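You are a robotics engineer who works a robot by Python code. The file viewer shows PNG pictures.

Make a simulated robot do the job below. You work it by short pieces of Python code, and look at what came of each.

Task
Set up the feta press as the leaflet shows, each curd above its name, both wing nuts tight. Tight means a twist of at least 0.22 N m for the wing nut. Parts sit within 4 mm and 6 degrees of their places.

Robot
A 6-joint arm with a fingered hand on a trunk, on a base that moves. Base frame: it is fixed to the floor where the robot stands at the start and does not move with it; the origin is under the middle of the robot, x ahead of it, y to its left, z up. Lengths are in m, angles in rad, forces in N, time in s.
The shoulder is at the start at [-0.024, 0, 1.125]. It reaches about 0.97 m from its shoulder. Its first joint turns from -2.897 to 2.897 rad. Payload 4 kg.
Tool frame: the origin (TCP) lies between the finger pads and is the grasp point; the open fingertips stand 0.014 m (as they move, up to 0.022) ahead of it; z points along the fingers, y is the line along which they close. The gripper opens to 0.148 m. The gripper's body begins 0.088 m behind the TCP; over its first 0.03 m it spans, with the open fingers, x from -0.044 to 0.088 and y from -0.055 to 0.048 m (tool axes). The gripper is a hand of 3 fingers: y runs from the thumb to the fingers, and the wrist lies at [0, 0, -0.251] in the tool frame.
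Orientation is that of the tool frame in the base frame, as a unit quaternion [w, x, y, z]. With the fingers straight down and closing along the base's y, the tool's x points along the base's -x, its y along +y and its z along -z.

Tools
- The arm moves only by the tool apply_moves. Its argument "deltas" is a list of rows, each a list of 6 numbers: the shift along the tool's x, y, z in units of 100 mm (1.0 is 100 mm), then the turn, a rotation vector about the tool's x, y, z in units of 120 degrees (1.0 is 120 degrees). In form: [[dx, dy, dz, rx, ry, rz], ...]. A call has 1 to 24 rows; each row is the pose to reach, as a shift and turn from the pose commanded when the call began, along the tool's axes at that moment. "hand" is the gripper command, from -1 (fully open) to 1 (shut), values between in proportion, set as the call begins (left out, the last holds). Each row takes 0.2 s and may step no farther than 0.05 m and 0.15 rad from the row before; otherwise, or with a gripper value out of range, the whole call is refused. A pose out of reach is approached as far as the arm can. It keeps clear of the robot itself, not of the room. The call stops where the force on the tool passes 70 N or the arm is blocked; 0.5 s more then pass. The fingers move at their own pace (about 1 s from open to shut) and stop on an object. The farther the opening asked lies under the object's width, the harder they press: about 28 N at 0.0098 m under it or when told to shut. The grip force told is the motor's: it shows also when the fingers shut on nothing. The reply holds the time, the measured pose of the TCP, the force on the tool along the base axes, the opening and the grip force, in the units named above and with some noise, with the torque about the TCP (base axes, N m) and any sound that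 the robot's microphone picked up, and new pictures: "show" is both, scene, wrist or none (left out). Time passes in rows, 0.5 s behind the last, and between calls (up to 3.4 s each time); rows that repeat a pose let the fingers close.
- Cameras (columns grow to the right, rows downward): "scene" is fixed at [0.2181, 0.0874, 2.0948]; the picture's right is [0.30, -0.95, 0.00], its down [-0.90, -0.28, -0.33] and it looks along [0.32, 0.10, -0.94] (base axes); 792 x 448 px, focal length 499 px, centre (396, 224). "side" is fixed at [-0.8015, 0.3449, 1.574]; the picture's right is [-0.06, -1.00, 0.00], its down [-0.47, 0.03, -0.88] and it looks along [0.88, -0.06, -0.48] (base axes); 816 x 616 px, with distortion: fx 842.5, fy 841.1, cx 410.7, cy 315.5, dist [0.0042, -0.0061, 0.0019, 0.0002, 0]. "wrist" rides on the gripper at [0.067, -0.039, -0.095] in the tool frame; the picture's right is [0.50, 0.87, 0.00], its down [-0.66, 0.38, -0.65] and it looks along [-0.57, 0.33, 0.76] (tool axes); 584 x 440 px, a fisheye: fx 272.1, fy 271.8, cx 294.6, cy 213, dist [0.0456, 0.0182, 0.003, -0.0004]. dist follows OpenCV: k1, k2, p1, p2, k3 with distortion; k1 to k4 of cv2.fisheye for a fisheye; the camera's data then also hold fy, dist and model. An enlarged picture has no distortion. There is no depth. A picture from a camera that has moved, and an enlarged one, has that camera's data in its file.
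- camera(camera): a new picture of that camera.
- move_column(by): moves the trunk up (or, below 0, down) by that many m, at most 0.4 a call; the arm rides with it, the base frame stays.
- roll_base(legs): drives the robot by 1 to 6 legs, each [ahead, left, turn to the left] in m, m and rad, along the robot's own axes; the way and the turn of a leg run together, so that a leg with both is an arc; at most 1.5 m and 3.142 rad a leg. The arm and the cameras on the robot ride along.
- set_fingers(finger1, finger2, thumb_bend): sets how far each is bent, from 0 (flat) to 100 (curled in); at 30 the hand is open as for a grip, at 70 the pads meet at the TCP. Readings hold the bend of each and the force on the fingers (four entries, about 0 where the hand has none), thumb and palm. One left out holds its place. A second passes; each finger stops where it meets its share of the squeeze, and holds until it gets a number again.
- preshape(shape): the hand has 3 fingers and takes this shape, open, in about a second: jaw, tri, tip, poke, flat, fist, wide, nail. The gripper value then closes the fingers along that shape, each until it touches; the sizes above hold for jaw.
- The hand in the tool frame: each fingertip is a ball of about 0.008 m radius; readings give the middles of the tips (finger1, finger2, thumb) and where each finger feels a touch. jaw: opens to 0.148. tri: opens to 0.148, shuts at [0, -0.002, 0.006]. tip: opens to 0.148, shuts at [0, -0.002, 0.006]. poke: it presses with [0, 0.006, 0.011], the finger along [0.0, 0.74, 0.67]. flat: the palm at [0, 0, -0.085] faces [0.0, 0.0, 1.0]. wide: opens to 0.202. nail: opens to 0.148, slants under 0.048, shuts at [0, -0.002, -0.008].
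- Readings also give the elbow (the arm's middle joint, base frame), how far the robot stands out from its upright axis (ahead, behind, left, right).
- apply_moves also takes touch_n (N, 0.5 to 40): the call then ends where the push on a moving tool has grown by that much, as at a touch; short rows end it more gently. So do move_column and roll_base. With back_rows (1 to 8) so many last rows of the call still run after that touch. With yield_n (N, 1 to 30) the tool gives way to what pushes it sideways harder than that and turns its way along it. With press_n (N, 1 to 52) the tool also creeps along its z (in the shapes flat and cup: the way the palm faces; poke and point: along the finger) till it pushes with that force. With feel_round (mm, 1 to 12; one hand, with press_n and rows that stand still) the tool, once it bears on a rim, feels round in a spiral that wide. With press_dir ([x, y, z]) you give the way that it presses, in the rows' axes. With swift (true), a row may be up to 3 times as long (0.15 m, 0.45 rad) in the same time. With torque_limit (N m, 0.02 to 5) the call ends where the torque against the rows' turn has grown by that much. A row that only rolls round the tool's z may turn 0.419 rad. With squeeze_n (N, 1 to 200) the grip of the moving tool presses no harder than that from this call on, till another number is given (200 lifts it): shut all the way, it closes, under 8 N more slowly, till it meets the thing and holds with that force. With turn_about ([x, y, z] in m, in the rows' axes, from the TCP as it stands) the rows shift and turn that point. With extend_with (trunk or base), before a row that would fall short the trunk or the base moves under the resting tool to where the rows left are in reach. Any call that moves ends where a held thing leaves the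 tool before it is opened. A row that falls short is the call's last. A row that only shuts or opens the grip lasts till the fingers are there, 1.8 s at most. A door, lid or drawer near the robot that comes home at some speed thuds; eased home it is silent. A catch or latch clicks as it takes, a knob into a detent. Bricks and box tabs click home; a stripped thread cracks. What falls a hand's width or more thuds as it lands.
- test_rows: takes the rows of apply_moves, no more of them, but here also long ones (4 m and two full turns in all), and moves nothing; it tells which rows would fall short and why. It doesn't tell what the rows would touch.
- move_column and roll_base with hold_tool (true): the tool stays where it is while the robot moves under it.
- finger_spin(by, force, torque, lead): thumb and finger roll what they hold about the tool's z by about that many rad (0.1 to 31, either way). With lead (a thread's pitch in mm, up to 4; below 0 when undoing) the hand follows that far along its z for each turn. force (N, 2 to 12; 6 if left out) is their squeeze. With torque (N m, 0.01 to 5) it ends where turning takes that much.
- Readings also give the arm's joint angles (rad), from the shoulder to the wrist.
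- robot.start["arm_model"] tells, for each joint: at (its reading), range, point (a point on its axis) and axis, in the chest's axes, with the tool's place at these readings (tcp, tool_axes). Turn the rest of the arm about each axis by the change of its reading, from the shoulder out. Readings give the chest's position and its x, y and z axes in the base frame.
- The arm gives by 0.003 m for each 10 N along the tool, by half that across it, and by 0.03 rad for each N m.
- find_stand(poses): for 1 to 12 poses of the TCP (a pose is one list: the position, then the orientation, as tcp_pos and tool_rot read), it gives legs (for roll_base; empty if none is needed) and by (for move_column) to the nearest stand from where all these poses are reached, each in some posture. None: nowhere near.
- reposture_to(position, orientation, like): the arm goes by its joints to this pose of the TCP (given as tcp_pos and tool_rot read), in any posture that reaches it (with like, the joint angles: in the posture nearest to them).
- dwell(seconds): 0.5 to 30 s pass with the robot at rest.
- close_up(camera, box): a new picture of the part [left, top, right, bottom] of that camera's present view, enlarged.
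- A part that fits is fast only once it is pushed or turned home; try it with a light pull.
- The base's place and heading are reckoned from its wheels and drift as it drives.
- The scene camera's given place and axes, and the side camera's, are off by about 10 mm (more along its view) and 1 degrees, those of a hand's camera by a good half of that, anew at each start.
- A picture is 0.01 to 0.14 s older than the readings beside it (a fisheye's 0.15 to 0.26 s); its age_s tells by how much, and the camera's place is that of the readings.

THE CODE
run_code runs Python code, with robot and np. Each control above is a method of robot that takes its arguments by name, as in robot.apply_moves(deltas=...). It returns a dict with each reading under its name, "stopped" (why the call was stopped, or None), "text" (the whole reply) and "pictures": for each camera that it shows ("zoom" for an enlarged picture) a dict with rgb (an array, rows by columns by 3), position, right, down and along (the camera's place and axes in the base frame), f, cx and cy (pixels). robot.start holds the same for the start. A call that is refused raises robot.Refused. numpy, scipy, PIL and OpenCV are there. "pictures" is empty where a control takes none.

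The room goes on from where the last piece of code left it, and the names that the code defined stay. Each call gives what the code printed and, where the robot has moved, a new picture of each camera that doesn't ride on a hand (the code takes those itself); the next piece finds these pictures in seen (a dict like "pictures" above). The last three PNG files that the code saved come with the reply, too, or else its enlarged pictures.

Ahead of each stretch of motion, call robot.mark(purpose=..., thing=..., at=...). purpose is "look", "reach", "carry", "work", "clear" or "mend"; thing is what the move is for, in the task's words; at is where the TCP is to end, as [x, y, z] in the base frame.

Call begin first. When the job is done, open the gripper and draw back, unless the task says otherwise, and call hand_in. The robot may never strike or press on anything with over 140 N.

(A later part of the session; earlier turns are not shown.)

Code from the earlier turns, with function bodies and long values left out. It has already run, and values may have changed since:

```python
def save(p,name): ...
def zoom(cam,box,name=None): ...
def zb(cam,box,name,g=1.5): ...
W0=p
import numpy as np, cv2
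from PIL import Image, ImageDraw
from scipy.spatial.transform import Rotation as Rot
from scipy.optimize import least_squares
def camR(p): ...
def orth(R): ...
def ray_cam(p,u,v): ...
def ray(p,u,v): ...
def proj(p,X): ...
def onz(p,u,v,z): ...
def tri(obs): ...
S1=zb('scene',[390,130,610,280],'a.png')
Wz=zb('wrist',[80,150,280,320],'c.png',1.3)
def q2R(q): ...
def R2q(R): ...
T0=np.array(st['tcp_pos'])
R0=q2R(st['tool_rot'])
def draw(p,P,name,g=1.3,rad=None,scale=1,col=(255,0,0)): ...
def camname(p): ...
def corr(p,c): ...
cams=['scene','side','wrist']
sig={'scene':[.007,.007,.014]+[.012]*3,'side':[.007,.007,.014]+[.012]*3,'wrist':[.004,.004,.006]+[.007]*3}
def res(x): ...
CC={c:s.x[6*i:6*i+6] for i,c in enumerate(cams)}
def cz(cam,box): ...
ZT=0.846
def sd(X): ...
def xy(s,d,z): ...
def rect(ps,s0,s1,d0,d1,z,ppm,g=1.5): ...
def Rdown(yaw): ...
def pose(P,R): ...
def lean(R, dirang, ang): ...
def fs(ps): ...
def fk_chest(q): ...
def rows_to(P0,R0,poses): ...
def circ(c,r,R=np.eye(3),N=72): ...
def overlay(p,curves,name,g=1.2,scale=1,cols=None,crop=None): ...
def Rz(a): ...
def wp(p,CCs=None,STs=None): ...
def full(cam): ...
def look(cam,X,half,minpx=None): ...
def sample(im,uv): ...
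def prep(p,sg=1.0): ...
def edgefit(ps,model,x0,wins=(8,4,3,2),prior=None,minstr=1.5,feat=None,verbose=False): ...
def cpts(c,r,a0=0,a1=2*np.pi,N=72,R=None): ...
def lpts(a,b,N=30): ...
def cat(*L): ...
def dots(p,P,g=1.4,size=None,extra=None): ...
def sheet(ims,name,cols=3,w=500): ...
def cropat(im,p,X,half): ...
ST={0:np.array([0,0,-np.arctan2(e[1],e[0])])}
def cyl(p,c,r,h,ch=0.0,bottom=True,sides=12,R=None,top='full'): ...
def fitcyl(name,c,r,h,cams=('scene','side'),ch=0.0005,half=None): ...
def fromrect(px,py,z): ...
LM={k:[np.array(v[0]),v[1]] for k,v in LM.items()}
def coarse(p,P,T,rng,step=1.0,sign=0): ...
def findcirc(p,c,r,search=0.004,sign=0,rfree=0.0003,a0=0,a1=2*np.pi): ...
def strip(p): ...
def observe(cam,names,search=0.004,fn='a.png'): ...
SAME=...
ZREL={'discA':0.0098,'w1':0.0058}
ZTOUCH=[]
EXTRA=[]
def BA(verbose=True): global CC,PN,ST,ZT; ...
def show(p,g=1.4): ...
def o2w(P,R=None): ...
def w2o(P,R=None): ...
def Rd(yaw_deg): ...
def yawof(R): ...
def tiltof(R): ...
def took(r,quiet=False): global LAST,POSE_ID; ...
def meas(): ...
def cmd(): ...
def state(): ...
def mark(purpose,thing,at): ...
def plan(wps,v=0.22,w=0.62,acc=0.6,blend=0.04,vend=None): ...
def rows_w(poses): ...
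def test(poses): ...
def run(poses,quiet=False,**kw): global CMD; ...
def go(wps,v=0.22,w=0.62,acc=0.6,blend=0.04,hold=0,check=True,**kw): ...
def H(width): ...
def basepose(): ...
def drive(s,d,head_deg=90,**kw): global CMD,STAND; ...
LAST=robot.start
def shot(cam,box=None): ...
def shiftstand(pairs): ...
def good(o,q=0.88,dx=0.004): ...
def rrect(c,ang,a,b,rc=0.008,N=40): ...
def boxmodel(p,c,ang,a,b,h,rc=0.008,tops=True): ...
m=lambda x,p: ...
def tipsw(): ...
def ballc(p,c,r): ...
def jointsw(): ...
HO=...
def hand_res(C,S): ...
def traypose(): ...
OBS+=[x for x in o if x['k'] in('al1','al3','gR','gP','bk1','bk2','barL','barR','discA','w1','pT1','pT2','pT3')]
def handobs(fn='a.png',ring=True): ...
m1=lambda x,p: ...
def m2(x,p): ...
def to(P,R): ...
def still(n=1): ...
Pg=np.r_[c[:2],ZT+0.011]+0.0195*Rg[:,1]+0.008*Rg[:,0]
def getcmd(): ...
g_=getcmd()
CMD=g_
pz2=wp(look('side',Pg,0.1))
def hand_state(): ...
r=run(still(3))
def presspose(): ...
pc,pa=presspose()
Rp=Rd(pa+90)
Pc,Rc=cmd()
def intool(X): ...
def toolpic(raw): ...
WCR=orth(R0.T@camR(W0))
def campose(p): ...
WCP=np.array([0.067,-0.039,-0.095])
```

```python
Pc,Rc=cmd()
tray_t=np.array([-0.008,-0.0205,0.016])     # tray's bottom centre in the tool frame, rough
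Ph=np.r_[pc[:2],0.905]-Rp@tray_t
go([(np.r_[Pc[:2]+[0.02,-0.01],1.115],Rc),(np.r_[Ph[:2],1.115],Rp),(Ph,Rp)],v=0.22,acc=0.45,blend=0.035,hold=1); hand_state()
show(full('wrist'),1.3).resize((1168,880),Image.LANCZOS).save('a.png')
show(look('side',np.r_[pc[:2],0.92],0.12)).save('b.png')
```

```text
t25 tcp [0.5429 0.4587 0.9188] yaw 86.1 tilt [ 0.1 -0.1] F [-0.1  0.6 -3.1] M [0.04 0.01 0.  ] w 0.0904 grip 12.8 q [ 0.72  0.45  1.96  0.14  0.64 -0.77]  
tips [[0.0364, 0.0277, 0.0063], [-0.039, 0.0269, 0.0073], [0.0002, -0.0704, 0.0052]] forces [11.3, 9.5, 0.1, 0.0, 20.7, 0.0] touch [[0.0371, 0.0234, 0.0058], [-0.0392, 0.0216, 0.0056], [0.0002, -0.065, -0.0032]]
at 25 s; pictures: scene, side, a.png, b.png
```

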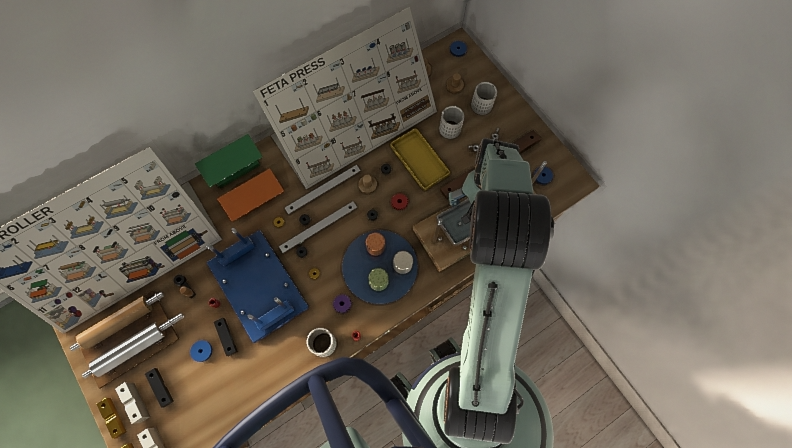

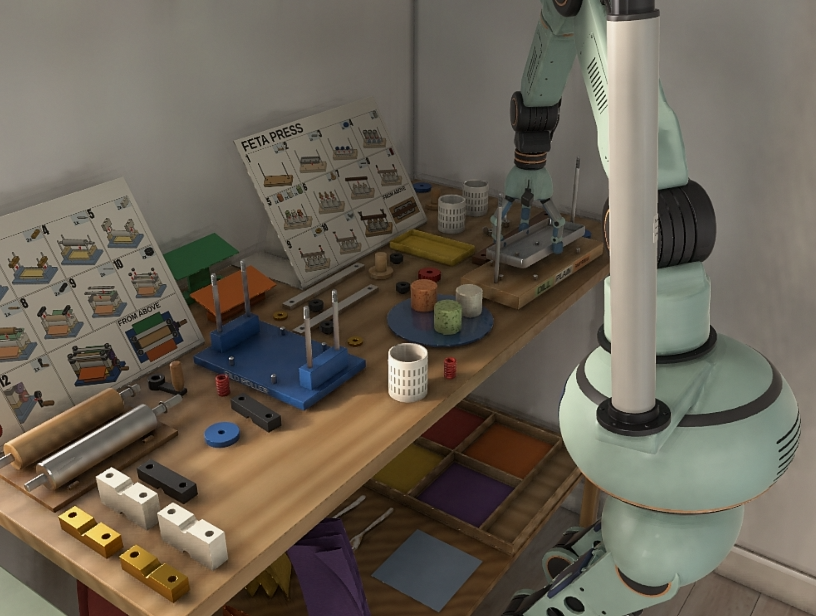

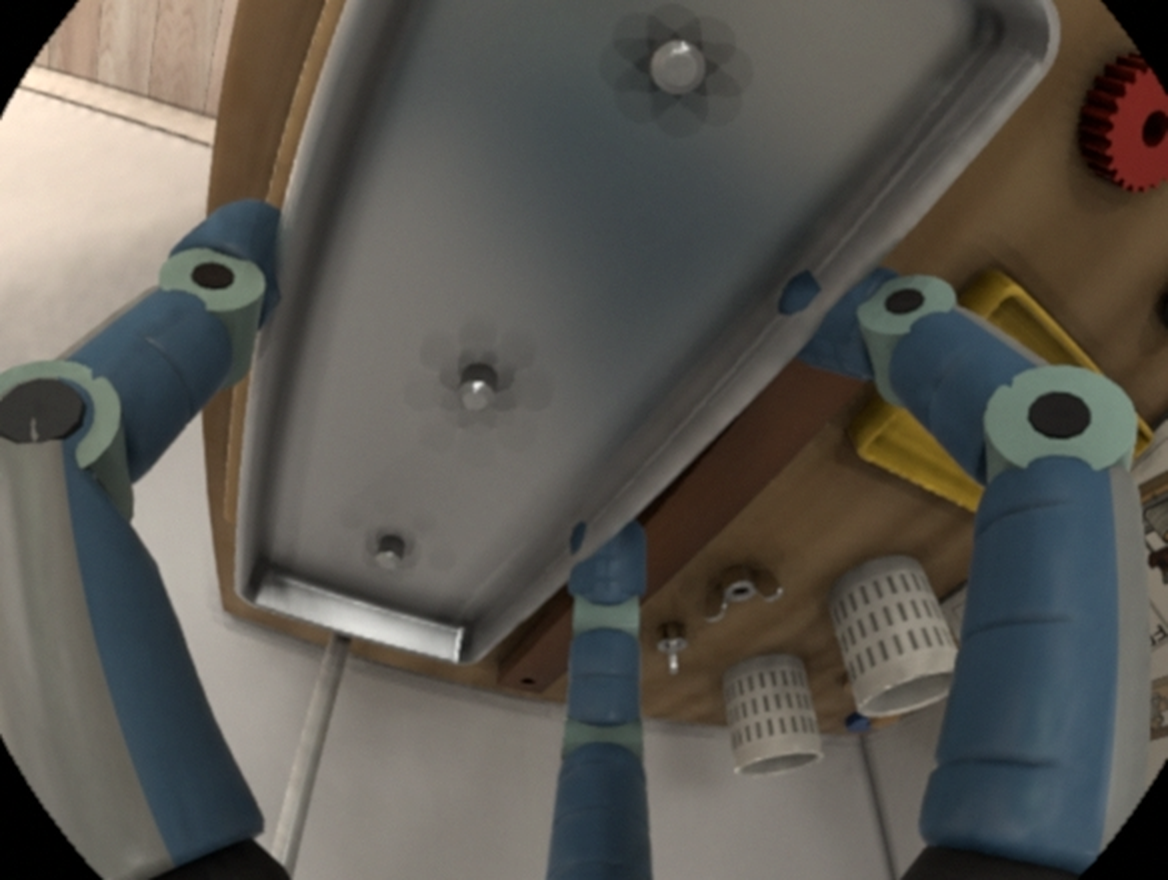

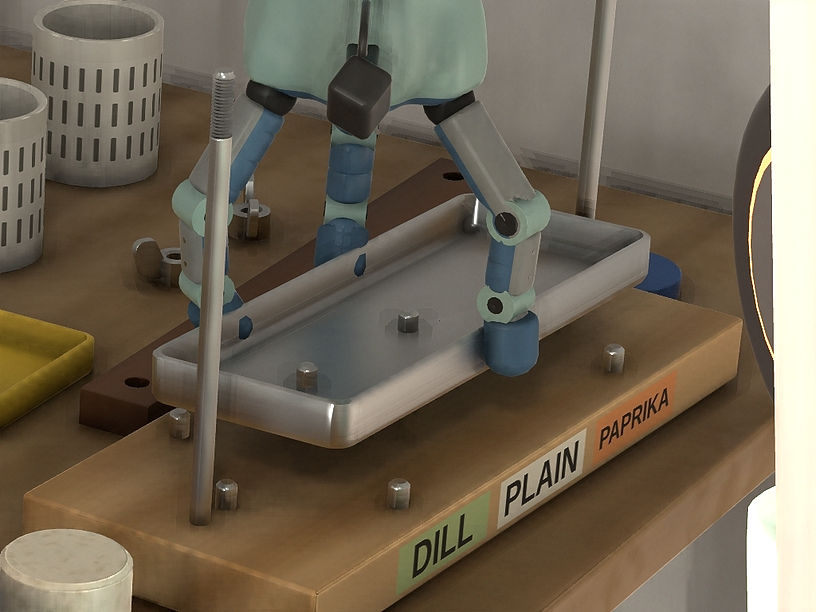

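```python
S1w=wp(dict(S1,cam='scene',stand=0)); Wzw=wp(dict(Wz,cam='wrist',stand=0))
S0w=wp(dict(robot.start['pictures']['scene'],cam='scene',stand=0))
LM['mB']=[onz(S0w,452,114.5,ZT+0.0705),0.0297]; LM['mC']=[onz(S0w,485,91,ZT+0.0705),0.0297]; LM['mA']=[np.array([0.051,0.398,ZT+0.0705]),0.0297]
LM['nA']=[tri([(S1w,325,53),(Wzw,298,381)])[0],0.0078]; LM['nB']=[tri([(S1w,381.5,18),(Wzw,248,396)])[0],0.0078]
LM['rL']=[tri([(S1w,218,268),(Wzw,334,424)])[0],0.003]
LM['rR']=[onz(S1w,531,96,LM['rL'][0][2]),0.003]
for k in ('mA','mB','mC','nA','nB','rL','rR'): print(k,LM[k][0])
SAME+= [['mA','mB','mC'],['nA','nB'],['rL','rR']]
o1=observe('scene',['mA','mB','mC','nA','nB','rL','rR'],fn='a.png'); o2=observe('side',['mA','mB','mC','rL','rR','barL','nB'],fn='b.png'); o3=observe('wrist',['gR','barR','discC','mB','mC','nA','nB'],search=0.006,fn='c.png')
```

```text
mA [0.051  0.398  0.9196]
mB [0.6464 0.7034 0.9196]
mC [0.7633 0.7125 0.9196]
nA [0.6688 0.6094 0.8574]
nB [0.732  0.6079 0.8612]
rL [0.4096 0.4487 1.056 ]
rR [0.6868 0.429  1.056 ]
at 25 s; pictures: a.png, b.png, c.png
```

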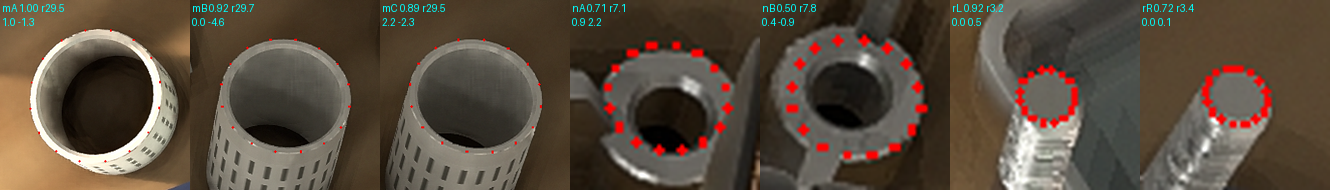

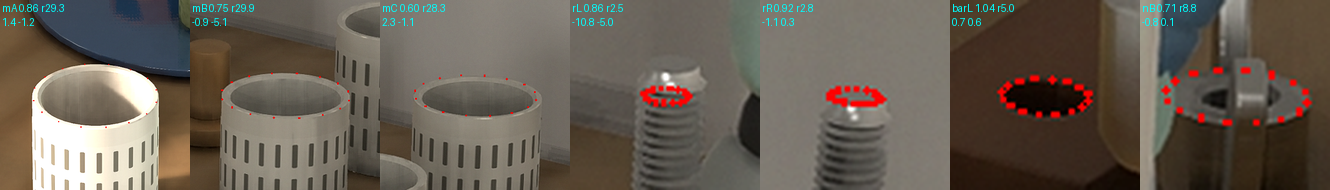

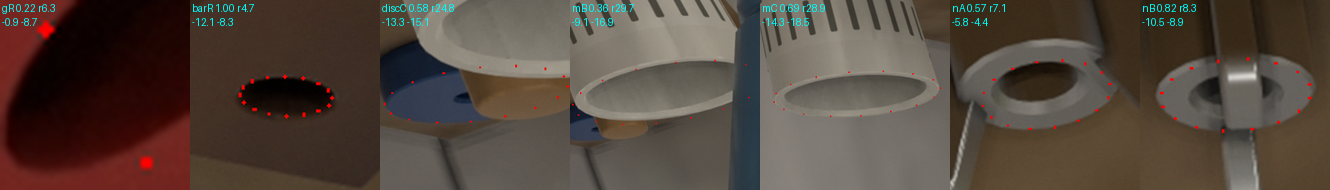

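```python
OBS+=[x for x in o1 if x['k'] in('mA','mB','mC','rL','rR')]+[x for x in o2 if x['k'] in('mA','mB','barL')]
for k in('nA','nB'): LM[k][1]=0.0088; LM[k][0][2]=0.8612
LM['mB'][0][1]-=0.0046; LM['mC'][0][:2]+=[0.0022,-0.0023]
o1=observe('scene',['nA','nB'],fn='a.png'); o3=observe('wrist',['gR','barR','discC','mB','mC','nA','nB'],search=0.009,fn='c.png')
print([(x['k'],x['q']) for x in o3])
pw=wp(full('wrist'))
overlay(pw,[circ(*LM[k]) for k in ('gR','barR','discC','mB','mC','nA','nB')]+[np.array([LM['rR'][0],LM['rR'][0]-[0,0,0.17]])],'b.png',scale=2.2)
```

```text
[('gR', 1.0277777777777777), ('barR', 1.0138888888888888), ('discC', 0.5555555555555556), ('mB', 0.5694444444444444), ('mC', 0.6944444444444444), ('nA', 0.7638888888888888), ('nB', 0.875)]
at 25 s; pictures: a.png, c.png, b.png
```

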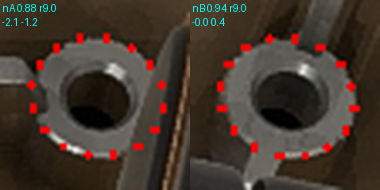

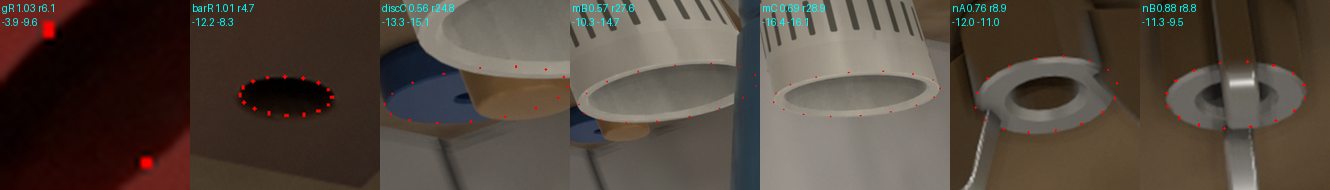

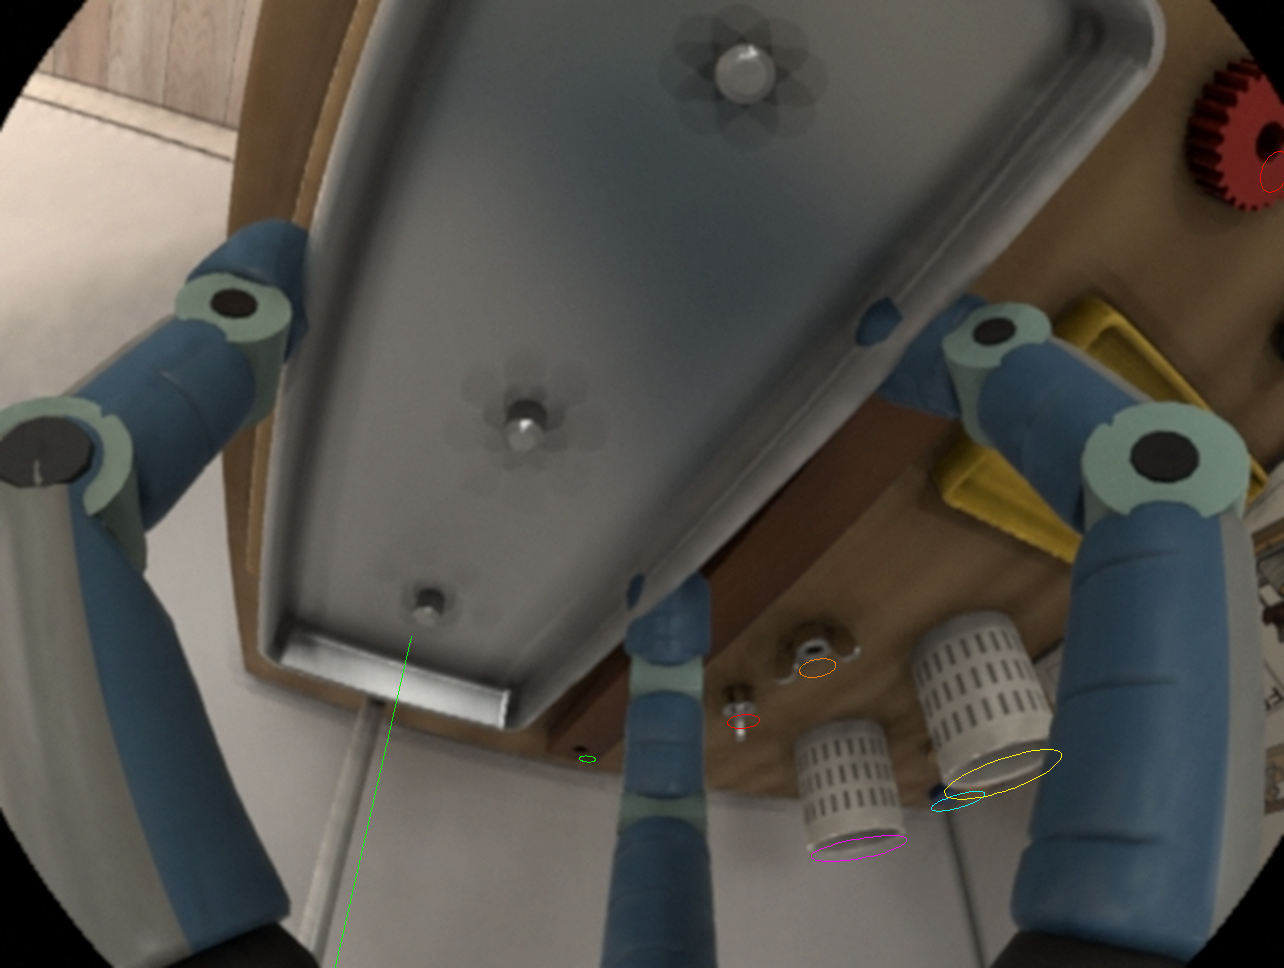

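```python
OBS+=o1+[x for x in o3 if x['k'] in('gR','barR','nA','nB','mC')]
BA(); 
for k,v in PN.items(): print(k,v*1e3)
o3=observe('wrist',['gR','barR','discC','mB','mC','nA','nB'],search=0.003,fn='c.png')
```

```text
scene [ -2.645   -2.1336  27.8091 -11.783   12.6517   6.3993] +- [2.3 2.7 1.3 2.2 2.  1.7]
side [-4.6585  3.7689  9.8912  2.7641  3.1445  0.9201] +- [2.  1.3 1.8 0.8 1.4 1.2]
wrist [ 1.1267 -0.9154 14.4331  2.3758 -7.2808  7.8986] +- [0.4 0.6 0.6 0.8 0.9 1.1]
stand 1 [ 0.0034 -0.005   0.0256]
ZT 0.8495 +- 0.0007; median err 0.08 mm []
('scene', 0) [-0.0048 -0.0039  0.0091 -0.036   0.0381  0.021 ]
('wrist', 0) [-0.0123 -0.3332  0.4054  1.6756  0.9778  0.5699]
('wrist', 1) [-0.0735 -0.2233  0.5468  0.4128  0.0805 -1.6766]
('wrist', 2) [ 0.1384 -0.0953 -0.675  -0.9835 -1.0418 -0.1266]
('wrist', 11) [-0.0435  3.1727 -0.3003 -0.7227 -0.1112  0.8745]
at 25 s; pictures: c.png
```

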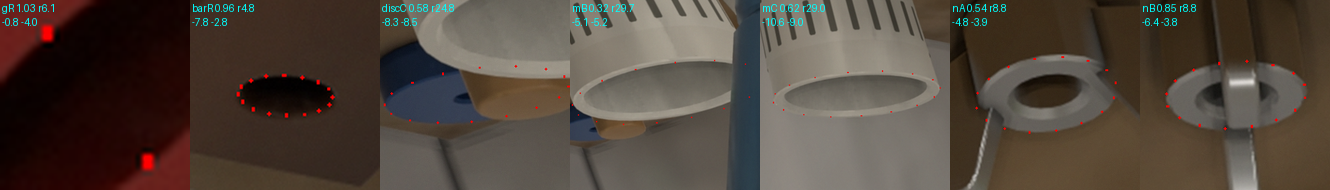

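```python
old=campose(full('wrist'))
def rest(t=0.5): return took(robot.dwell(seconds=t))
rest(0.6); new=campose(full('wrist')); print(old[0],new[0],cmd()[0],yawof(new[1]),tiltof(new[1]),LAST['chest position'],LAST['robot x, y, heading']); hand_state()
o3=observe('wrist',['gR','barR','discC','mB','mC','nA','nB'],search=0.004,fn='c.png')
```

```text
t26 tcp [0.5446 0.4598 0.9191] yaw 86.1 tilt [ 0.1 -0.1] F [-0.5 -0.5 -1.9] M [ 0.04 -0.    0.04] w 0.0904 grip 13.5 q [ 0.72  0.44  1.96  0.14  0.64 -0.77]  
[0.544  0.4613 0.9198] [0.5442 0.4614 0.9202] [0.5438 0.4612 0.921 ] 86.10866686402692 [ 0.1339 -0.0844] [0.2368, -0.0853, 1.1297] [0.2718, -0.0462, 0.864]
tips [[0.0364, 0.0277, 0.0063], [-0.039, 0.0269, 0.0073], [0.0002, -0.0704, 0.0052]] forces [11.3, 9.5, 0.0, 0.0, 20.7, 0.1] touch [[0.0372, 0.023, 0.0061], [-0.0386, 0.0216, 0.0058], [-0.0005, -0.0651, -0.0026]]
at 26 s; pictures: scene, side, c.png
```

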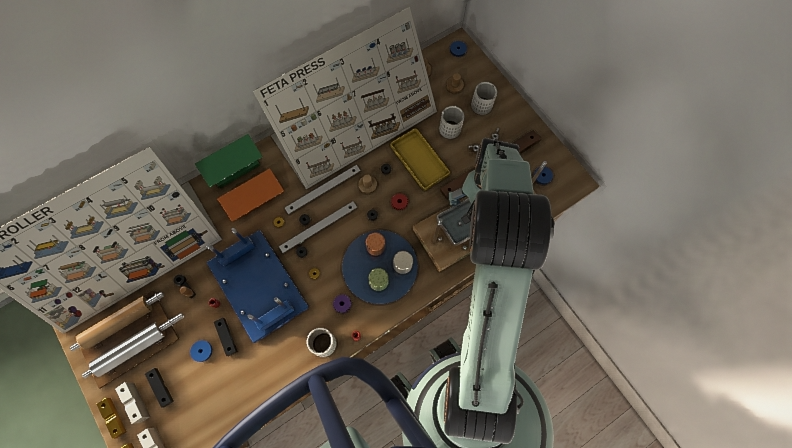

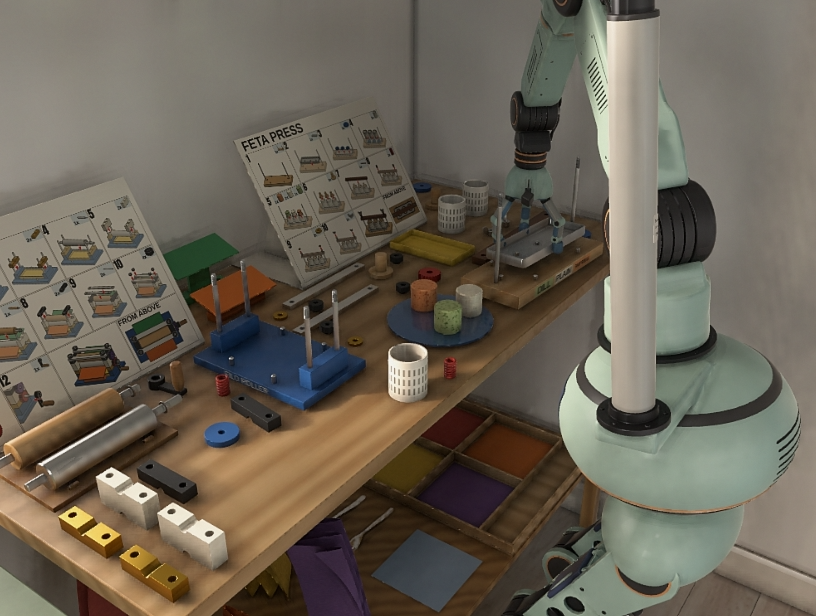

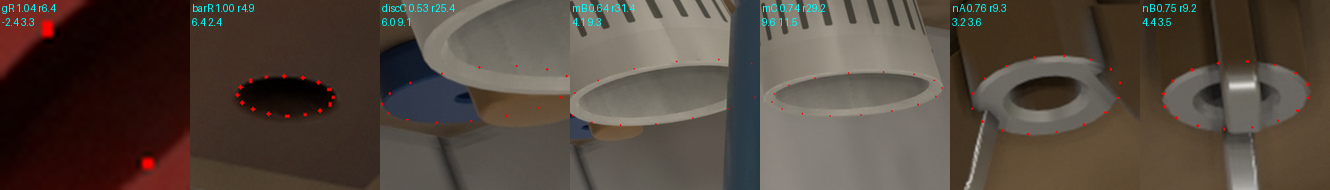

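```python
import inspect
LOOSE={1:(0.003,0.005),2:(0.008,0.006),11:(0.008,0.006)}
def BA(verbose=True):
    global CC,ST,ZT,PN
    ks=sorted({o['k'] for o in OBS}); sts=[s for s in ST if s!=0 and any(o['p']['stand']==s for o in OBS)]; pz=sorted({o['p']['pose'] for o in OBS if o['p']['cam']=='wrist'})
    x0=np.r_[np.concatenate([CC[c] for c in cams]),np.concatenate([ST[s] for s in sts]+[[]]),np.concatenate([PN.get(p,np.zeros(6)) for p in pz]),np.concatenate([LM[k][0] for k in ks]),ZT]
    i1=18; i2=i1+3*len(sts); i3=i2+6*len(pz); NS=np.array([np.repeat(LOOSE.get(p,(0.0003,0.0007)),3) for p in pz])
    grp={}
    for o in OBS: grp.setdefault((o['p']['cam'],o['p']['pose'] if o['p']['cam']=='wrist' else 0),[]).append(o)
    G=[]
    for key,L in grp.items():
        D=np.array([ray_cam(o['p'],*o['uv']) for o in L]); p=L[0]['p']
        G.append((key,np.array(p['position']),orth(camR(p)),p['stand'],D,[ks.index(o['k']) for o in L],L,np.array([o.get('sg',1.0) for o in L])[:,None]))
    SI=[[ks.index(k) for k in g if k in ks] for g in SAME]; SI=[g for g in SI if len(g)>1]
    def un(x):
        return {c:x[6*i:6*i+6] for i,c in enumerate(cams)},{**ST,**{s:x[i1+3*i:i1+3*i+3] for i,s in enumerate(sts)}},x[i2:i3].reshape(-1,6),x[i3:-1].reshape(-1,3)
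    def f(x,detail=False):
        C,S,N,X=un(x); r=[]; det=[]
        for key,pos,R,sn,D,idx,L,sg in G:
            c=C[key[0]]+(N[pz.index(key[1])] if key[0]=='wrist' else 0); s=S[sn]; cs,sn_=np.cos(s[2]),np.sin(s[2]); Q=np.array([[cs,-sn_,0],[sn_,cs,0],[0,0,1]])
            V=(X[idx]-(Q@(pos+R@c[:3])+[s[0],s[1],0]))@(Q@R@cv2.Rodrigues(c[3:])[0]); dist=np.linalg.norm(V,axis=1)[:,None]
            err=V-D*dist; r.append((err/(0.00015+0.0001*dist)/sg).ravel())
            if detail: det+=list(zip(L,np.linalg.norm(err,axis=1)))
        if detail: return det
        for c in cams: r.append(C[c]/sig[c])
        r.append((N/NS).ravel())
        for s in sts: r.append((S[s]-ST[0])/[.1,.1,.1])
        for g in SI: z=X[g,2]; r.append((z-z.mean())/0.0002)
        for k,h in ZREL.items():
            if k in ks: r.append([(X[ks.index(k),2]-h-x[-1])/0.0003])
        for z,sg in ZTOUCH: r.append([(x[-1]-z)/sg])
        for fn in EXTRA: r.append(fn(C,S))
        r.append(((X-x0[i3:-1].reshape(-1,3))/0.02).ravel())
        return np.concatenate(r)
    s=least_squares(f,x0,loss='soft_l1',f_scale=2.0,x_scale=1e-3,max_nfev=25)
    CC,ST,N,X=un(s.x); ZT=s.x[-1]; PN=dict(zip(pz,N))
    for k,v in zip(ks,X): LM[k][0]=v
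    det=f(s.x,True); sd_=np.sqrt(np.diag(np.linalg.inv(s.jac.T@s.jac)))
    if verbose:
        for i,c in enumerate(cams): print(c,np.round(CC[c]*1e3,1),'+-',np.round(sd_[6*i:6*i+6]*1e3,1))
        for s_ in sts[-2:]: print('stand',s_,ST[s_]-ST[0])
        print('ZT %.4f +- %.4f; median err %.2f mm'%(ZT,sd_[-1],1e3*np.median([d[1] for d in det])),[(d[0]['k'],d[0]['p']['cam'],d[0]['p']['pose'],round(float(d[1])*1e3,1)) for d in det if d[1]>0.0007])
        for p in pz[-5:]: print('  pose',p,np.round(PN[p]*1e3,1))
PN={}
sig['wrist']=[.004,.004,.012]+[.008]*3; sig['scene'][2]=sig['side'][2]=0.02
HO[0]['sg']=np.array([0.005,0.003]); HO[1]['sg']=np.array([0.002,1.])
OBS+=[x for x in o3 if x['k'] in('gR','barR','nA','nB','mC')]
BA()
o3=observe('wrist',['gR','barR','discC','mB','mC','nA','nB'],search=0.002,fn='c.png')
print(presspose(),LM['rL'],LM['rR'])
```

```text
scene [ -2.    0.1  32.1 -10.9  11.3   3.3] +- [2.9 3.2 2.6 2.3 2.5 3.5]
side [ 0.1  3.3 12.9  2.3  0.  -1.7] +- [3.7 1.6 3.5 0.8 3.  2.3]
wrist [ 1.2 -2.  16.4  3.9 -4.5  5.5] +- [1.5 1.5 1.3 1.3 2.4 2.9]
stand 1 [ 0.0032 -0.0056  0.0267]
ZT 0.8495 +- 0.0007; median err 0.07 mm []
  pose 0 [-0.   0.1 -0.1 -0.1  0.1  0.1]
  pose 1 [-0.3  0.2 -0.4 -0.4 -1.4 -1.5]
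  pose 2 [-1.1  1.6 -1.8 -2.3 -4.2 -1. ]
  pose 11 [-0.   4.7 -2.9 -0.3  0.8  0. ]
  pose 12 [ 0.  -0.1  0.1  0.2 -0.   0. ]
(array([0.5443, 0.4375, 0.8883]), np.float64(-4.39368249788064)) [array([0.4072, 0.4481, 1.0539]), 0.003] [array([0.6816, 0.427 , 1.0539]), 0.003]
at 26 s; pictures: c.png
```

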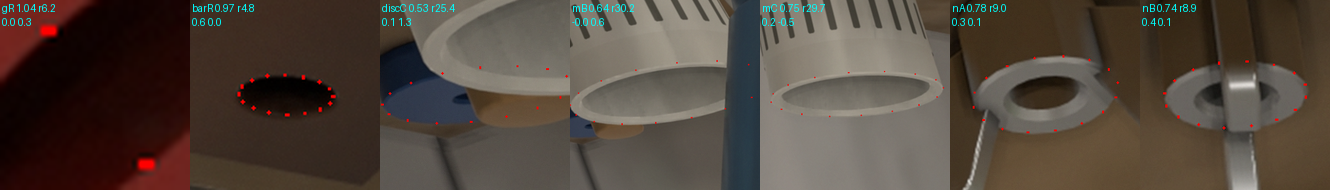

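```python
pc,pa=presspose(); P,R=campose(full('wrist'))
c0=P+R@tray_t
pw1=wp(shot('wrist',[100,0,560,340])); ps_=wp(look('side',c0,0.09)); pc_=wp(look('scene',c0+[-0.06,0,0],0.08))
def traymodel(x,p,full_=False):
    Q=Rot.from_rotvec([x[4],x[5],0]).as_matrix()@Rz(x[3]); a,b,h=x[6:9]
    top=rrect([0,0,h],0,a,b,0.01); bot=rrect([0,0,0.001],0,a-0.0003,b-0.0003,0.01)
    if p['cam']=='wrist': L=top
    elif p['cam']=='side': L=[top[1],top[2],bot[0],bot[3]]
    else: L=[top[2],top[3],bot[0]]
    if full_: L=top+bot+[cpts([i*0.0715,0,0.0105],0.0036,N=12) for i in(-1,0,1)]
    Pq,T=cat(*L); return Pq@Q.T+x[:3],T@Q.T
x0=list(c0)+[np.radians(yawof(R)-90),0,0.015,0.1145,0.0435,0.0195]
xt,inf=edgefit([pw1,ps_],traymodel,x0,wins=(10,6,4,3,2),prior=[.005,.005,.005,.03,.03,.03,.001,.001,.0005]); print(xt,np.degrees(xt[3:6]),inf['inl'])
print('offset to the pins, mm',Rz(-np.radians(pa))@(xt[:3]-pc)*1e3,'angle',np.degrees(xt[3])-pa)
print([ (Rz(-np.radians(pa))@(LM[k][0]-pc))[:2] for k in('pFL','pBR','pL','pR')])
pins=np.concatenate([cpts(*LM[k],N=12)[0] for k in('pFL','pFR','pBR','pBL','pL','pR')])
dots(pw1,traymodel(xt,pw1,True)[0]).resize((1100,1100*pw1['rgb'].shape[0]//pw1['rgb'].shape[1]),Image.LANCZOS).save('a.png')
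dots(ps_,traymodel(xt,ps_,True)[0],extra=pins).resize((1224,918),Image.LANCZOS).save('b.png'); dots(pc_,traymodel(xt,pc_,True)[0],extra=pins).resize((1188,672),Image.LANCZOS).save('c.png')
```

```text
[ 0.5512  0.4397  0.9038 -0.0787 -0.051   0.0256  0.1142  0.0437  0.0196] [-4.5066 -2.92    1.4666] 0.8375
offset to the pins, mm [ 6.7676  2.7304 15.5079] angle -0.11289298294417183
[array([-0.0798, -0.0487]), array([0.0798, 0.0489]), array([-0.1207,  0.0001]), array([0.1207, 0.0002])]
at 26 s; pictures: a.png, b.png, c.png
```

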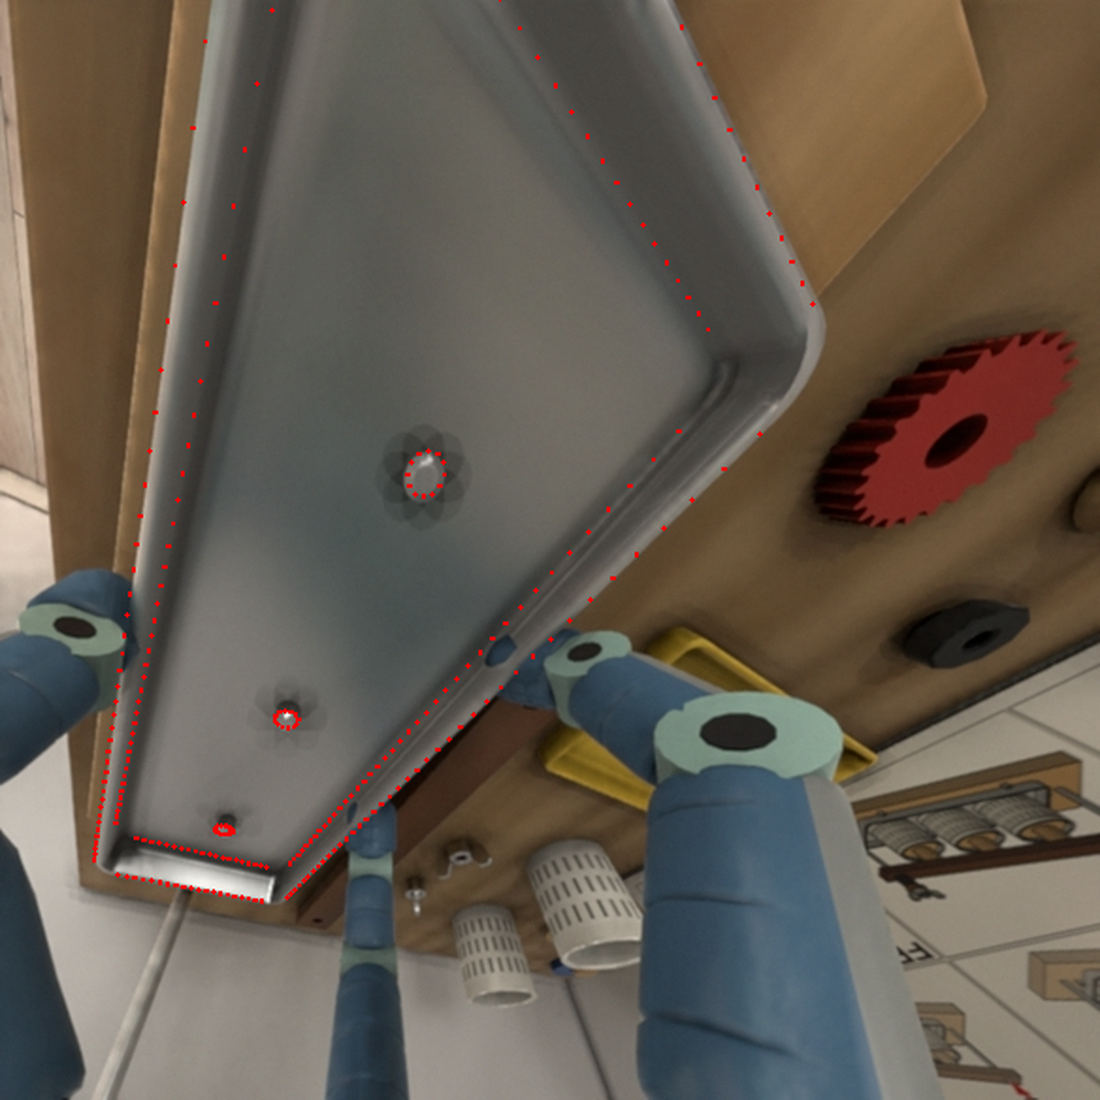

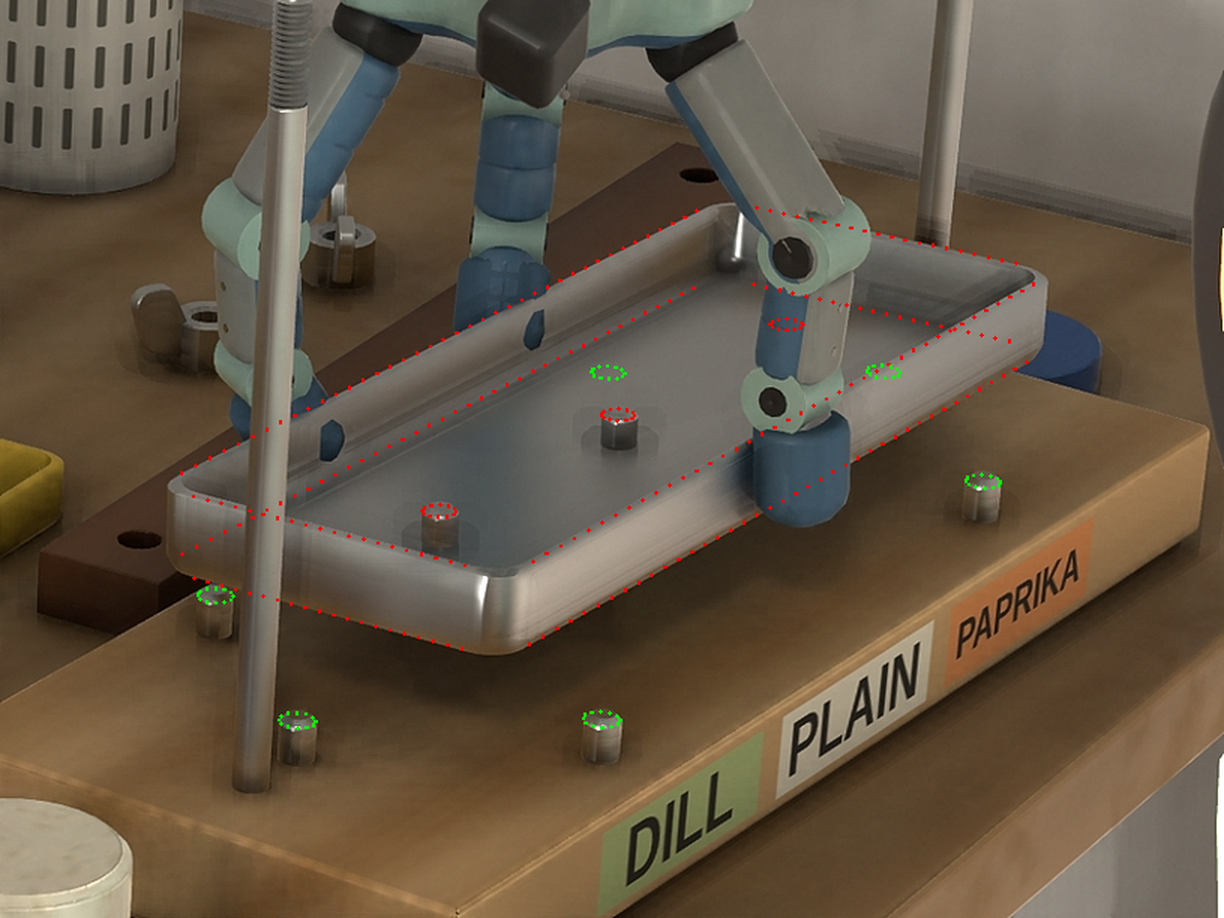

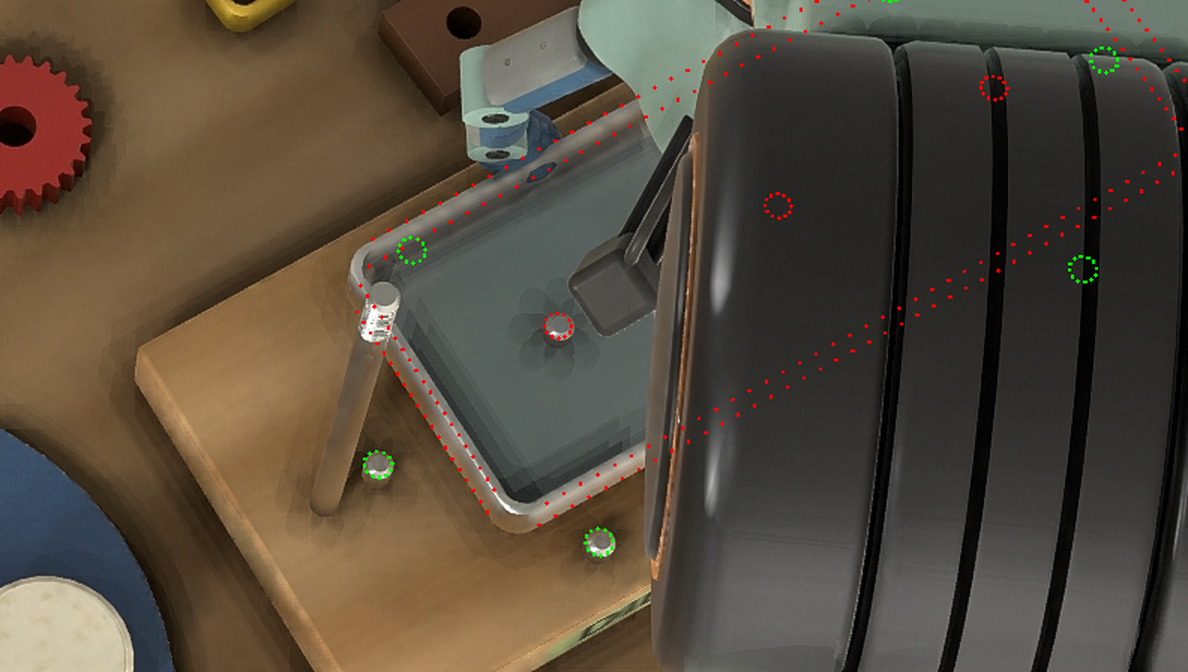

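```python
def retarget(Xn,Qn,Xt,Qt=None):
    """commanded pose that takes a held thing from pose (Xn,Qn) to (Xt,Qt)"""
    Pc,Rc=cmd(); D=np.eye(3) if Qt is None else Qt@Qn.T
    return np.array(Xt)+D@(Pc-np.array(Xn)), D@Rc
def lower(dz,step=0.004,touch=3,**kw):
    global CMD
    Pc,Rc=cmd(); N=max(1,int(np.ceil(dz/step))); r=run([(Pc-[0,0,dz*(i+1)/N],Rc) for i in range(N)],touch_n=touch,**kw)
    if r['stopped']:
        g=o2w(*getcmd())[0]; CMD=w2o(np.r_[Pc[:2],g[2]],Rc)
    print('  went down %.1f mm'%((Pc[2]-cmd()[0][2])*1e3)); return r
Qn=Rot.from_rotvec([xt[4],xt[5],0]).as_matrix()@Rz(xt[3])
tg=retarget(xt[:3],Qn,np.r_[pc[:2],0.894],Rz(np.radians(pa)))
mark('carry','tray',tg[0]-[0,0,0.015])
go([tg],v=0.05,w=0.2)
r=lower(0.019,touch=4); hand_state()
ps_=wp(look('side',np.r_[pc[:2],0.89],0.09)); x_=xt.copy(); x_[:6]=list(pc[:2])+[0.879,np.radians(pa),0,0]
dots(ps_,traymodel(x_,ps_,True)[0],extra=pins).resize((1224,918),Image.LANCZOS).save('b.png')
```

```text
t26 tcp [0.5358 0.4589 0.9111] yaw 86.2 tilt [1.3 3. ] F [ 0.2  0.1 -2. ] M [ 0.02  0.02 -0.04] w 0.0904 grip 12.8 q [ 0.72  0.43  2.03  0.2   0.54 -0.82]  
t28 tcp [0.5356 0.459  0.897 ] yaw 86.1 tilt [1.4 2.9] F [-0.7  0.8 -0.6] M [-0.04  0.09 -0.02] w 0.0902 grip 13.1 q [ 0.72  0.46  2.03  0.21  0.51 -0.83] STOP: stopped in row 5: the force on the tool changed by as much as was asked; the commanded pose now lies on the row's line, as far along as the tool got 
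  went down 14.8 mm
tips [[0.0381, 0.0273, 0.0067], [-0.0387, 0.0273, 0.0063], [0.0002, -0.0704, 0.0052]] forces [10.7, 9.8, 0.0, 0.0, 20.4, 0.0] touch [[0.0384, 0.0228, 0.0061], [-0.0392, 0.0223, 0.0055], [0.0003, -0.0646, -0.0028]]
at 28 s; pictures: scene, side, b.png
```

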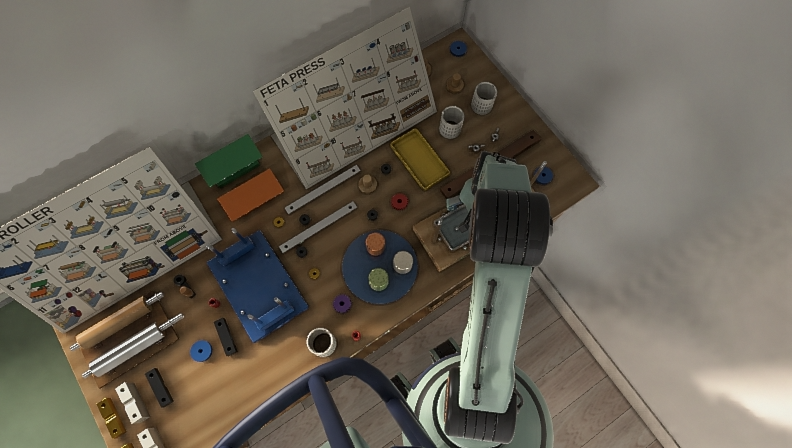

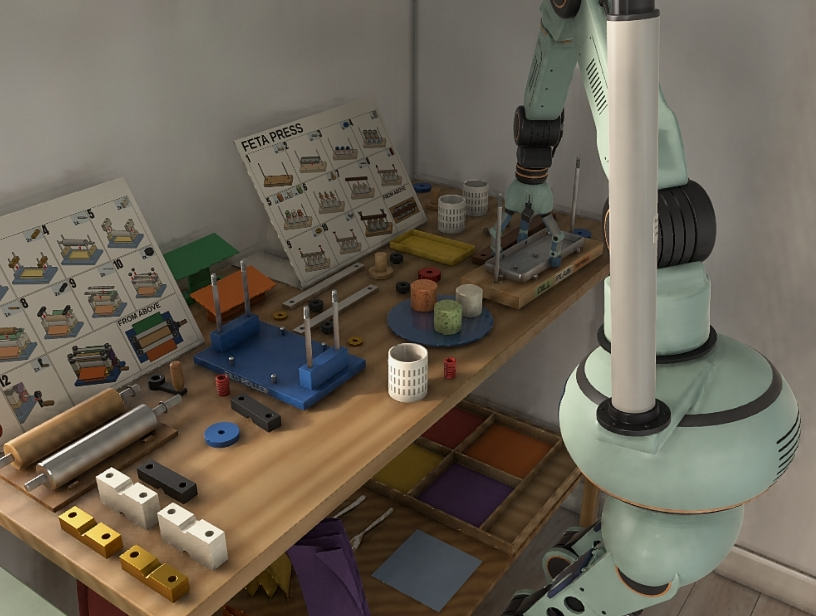

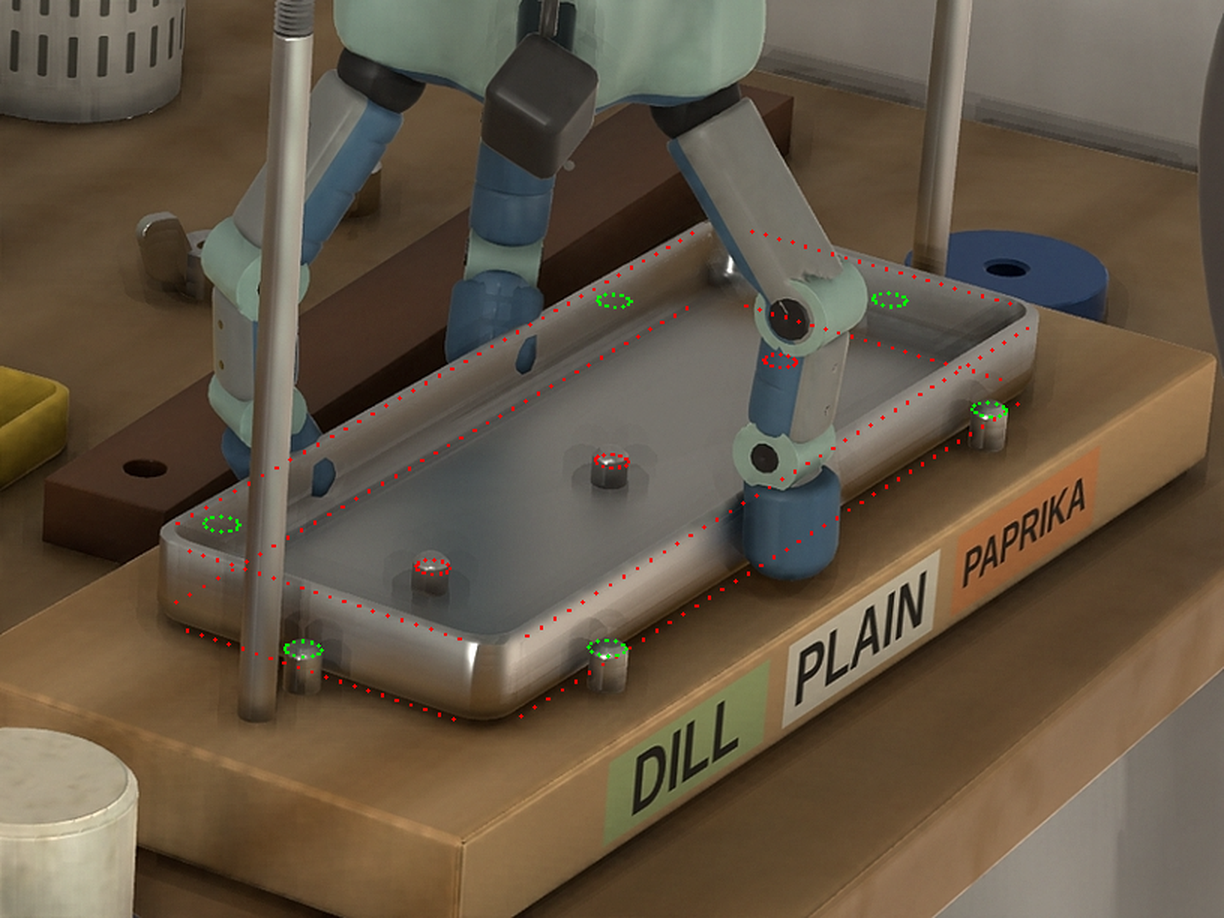

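```python
Pc,Rc=cmd()
mark('clear','tray',np.r_[Pc[:2],1.10])
run(still(1),hand=H(0.132)); hand_state()
OBS[:]=[o for o in OBS]
cA=LM['discA'][0]; RA_=Rd(116)
go([(Pc+[0,-0.001,0.03],Rc)],v=0.12)
mark('reach','blue disc',np.r_[cA[:2],0.864])
go([(np.r_[Pc[:2],1.11],Rd(90)),(np.r_[cA[:2]+[0.02,0],1.10],RA_),(np.r_[cA[:2],0.915],RA_)],hand=H(0.072),blend=0.04)
rest()
o=observe('wrist',[k for k in LM if k[:2]!='pT' and k[0] not in 'pr'],search=0.004,fn='b.png')
show(full('wrist'),1.2).resize((1168,880),Image.LANCZOS).save('a.png')
```

```text
t30 tcp [0.5355 0.4588 0.8972] yaw 86.1 tilt [1.4 2.9] F [ 0.9 -0.3  0.3] M [-0.09 -0.01  0.03] w 0.133 grip 0.0 q [ 0.72  0.46  2.03  0.21  0.5  -0.83]  
tips [[0.0634, 0.0375, 0.0061], [-0.0643, 0.0366, 0.0062], [-0.0002, -0.0748, 0.0051]] forces [0.1, 0.0, 0.0, 0.0, 0.7, 0.1] touch [None, None, [0.004, -0.0801, 0.0125]]
t30 tcp [0.5366 0.4573 0.9272] yaw 86.2 tilt [1.6 2.9] F [ 0.7 -0.2  0. ] M [0.   0.03 0.02] w 0.1312 grip 0.1 q [ 0.72  0.39  2.03  0.19  0.57 -0.81]  
t36 tcp [-0.1946  0.545   0.9164] yaw 116.1 tilt [ 0.1 -0.1] F [0.2 0.1 0.5] M [-0.   -0.01 -0.01] w 0.0715 grip 0.0 q [-0.8   0.78  1.32 -0.12  0.95  0.41]  
t37 tcp [-0.1946  0.545   0.9168] yaw 116.1 tilt [0. 0.] F [-0.4 -0.2 -0.2] M [ 0.   -0.04 -0.01] w 0.0715 grip 0.1 q [-0.8   0.78  1.33 -0.12  0.95  0.41]
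at 37 s; pictures: scene, side, b.png, a.png
```

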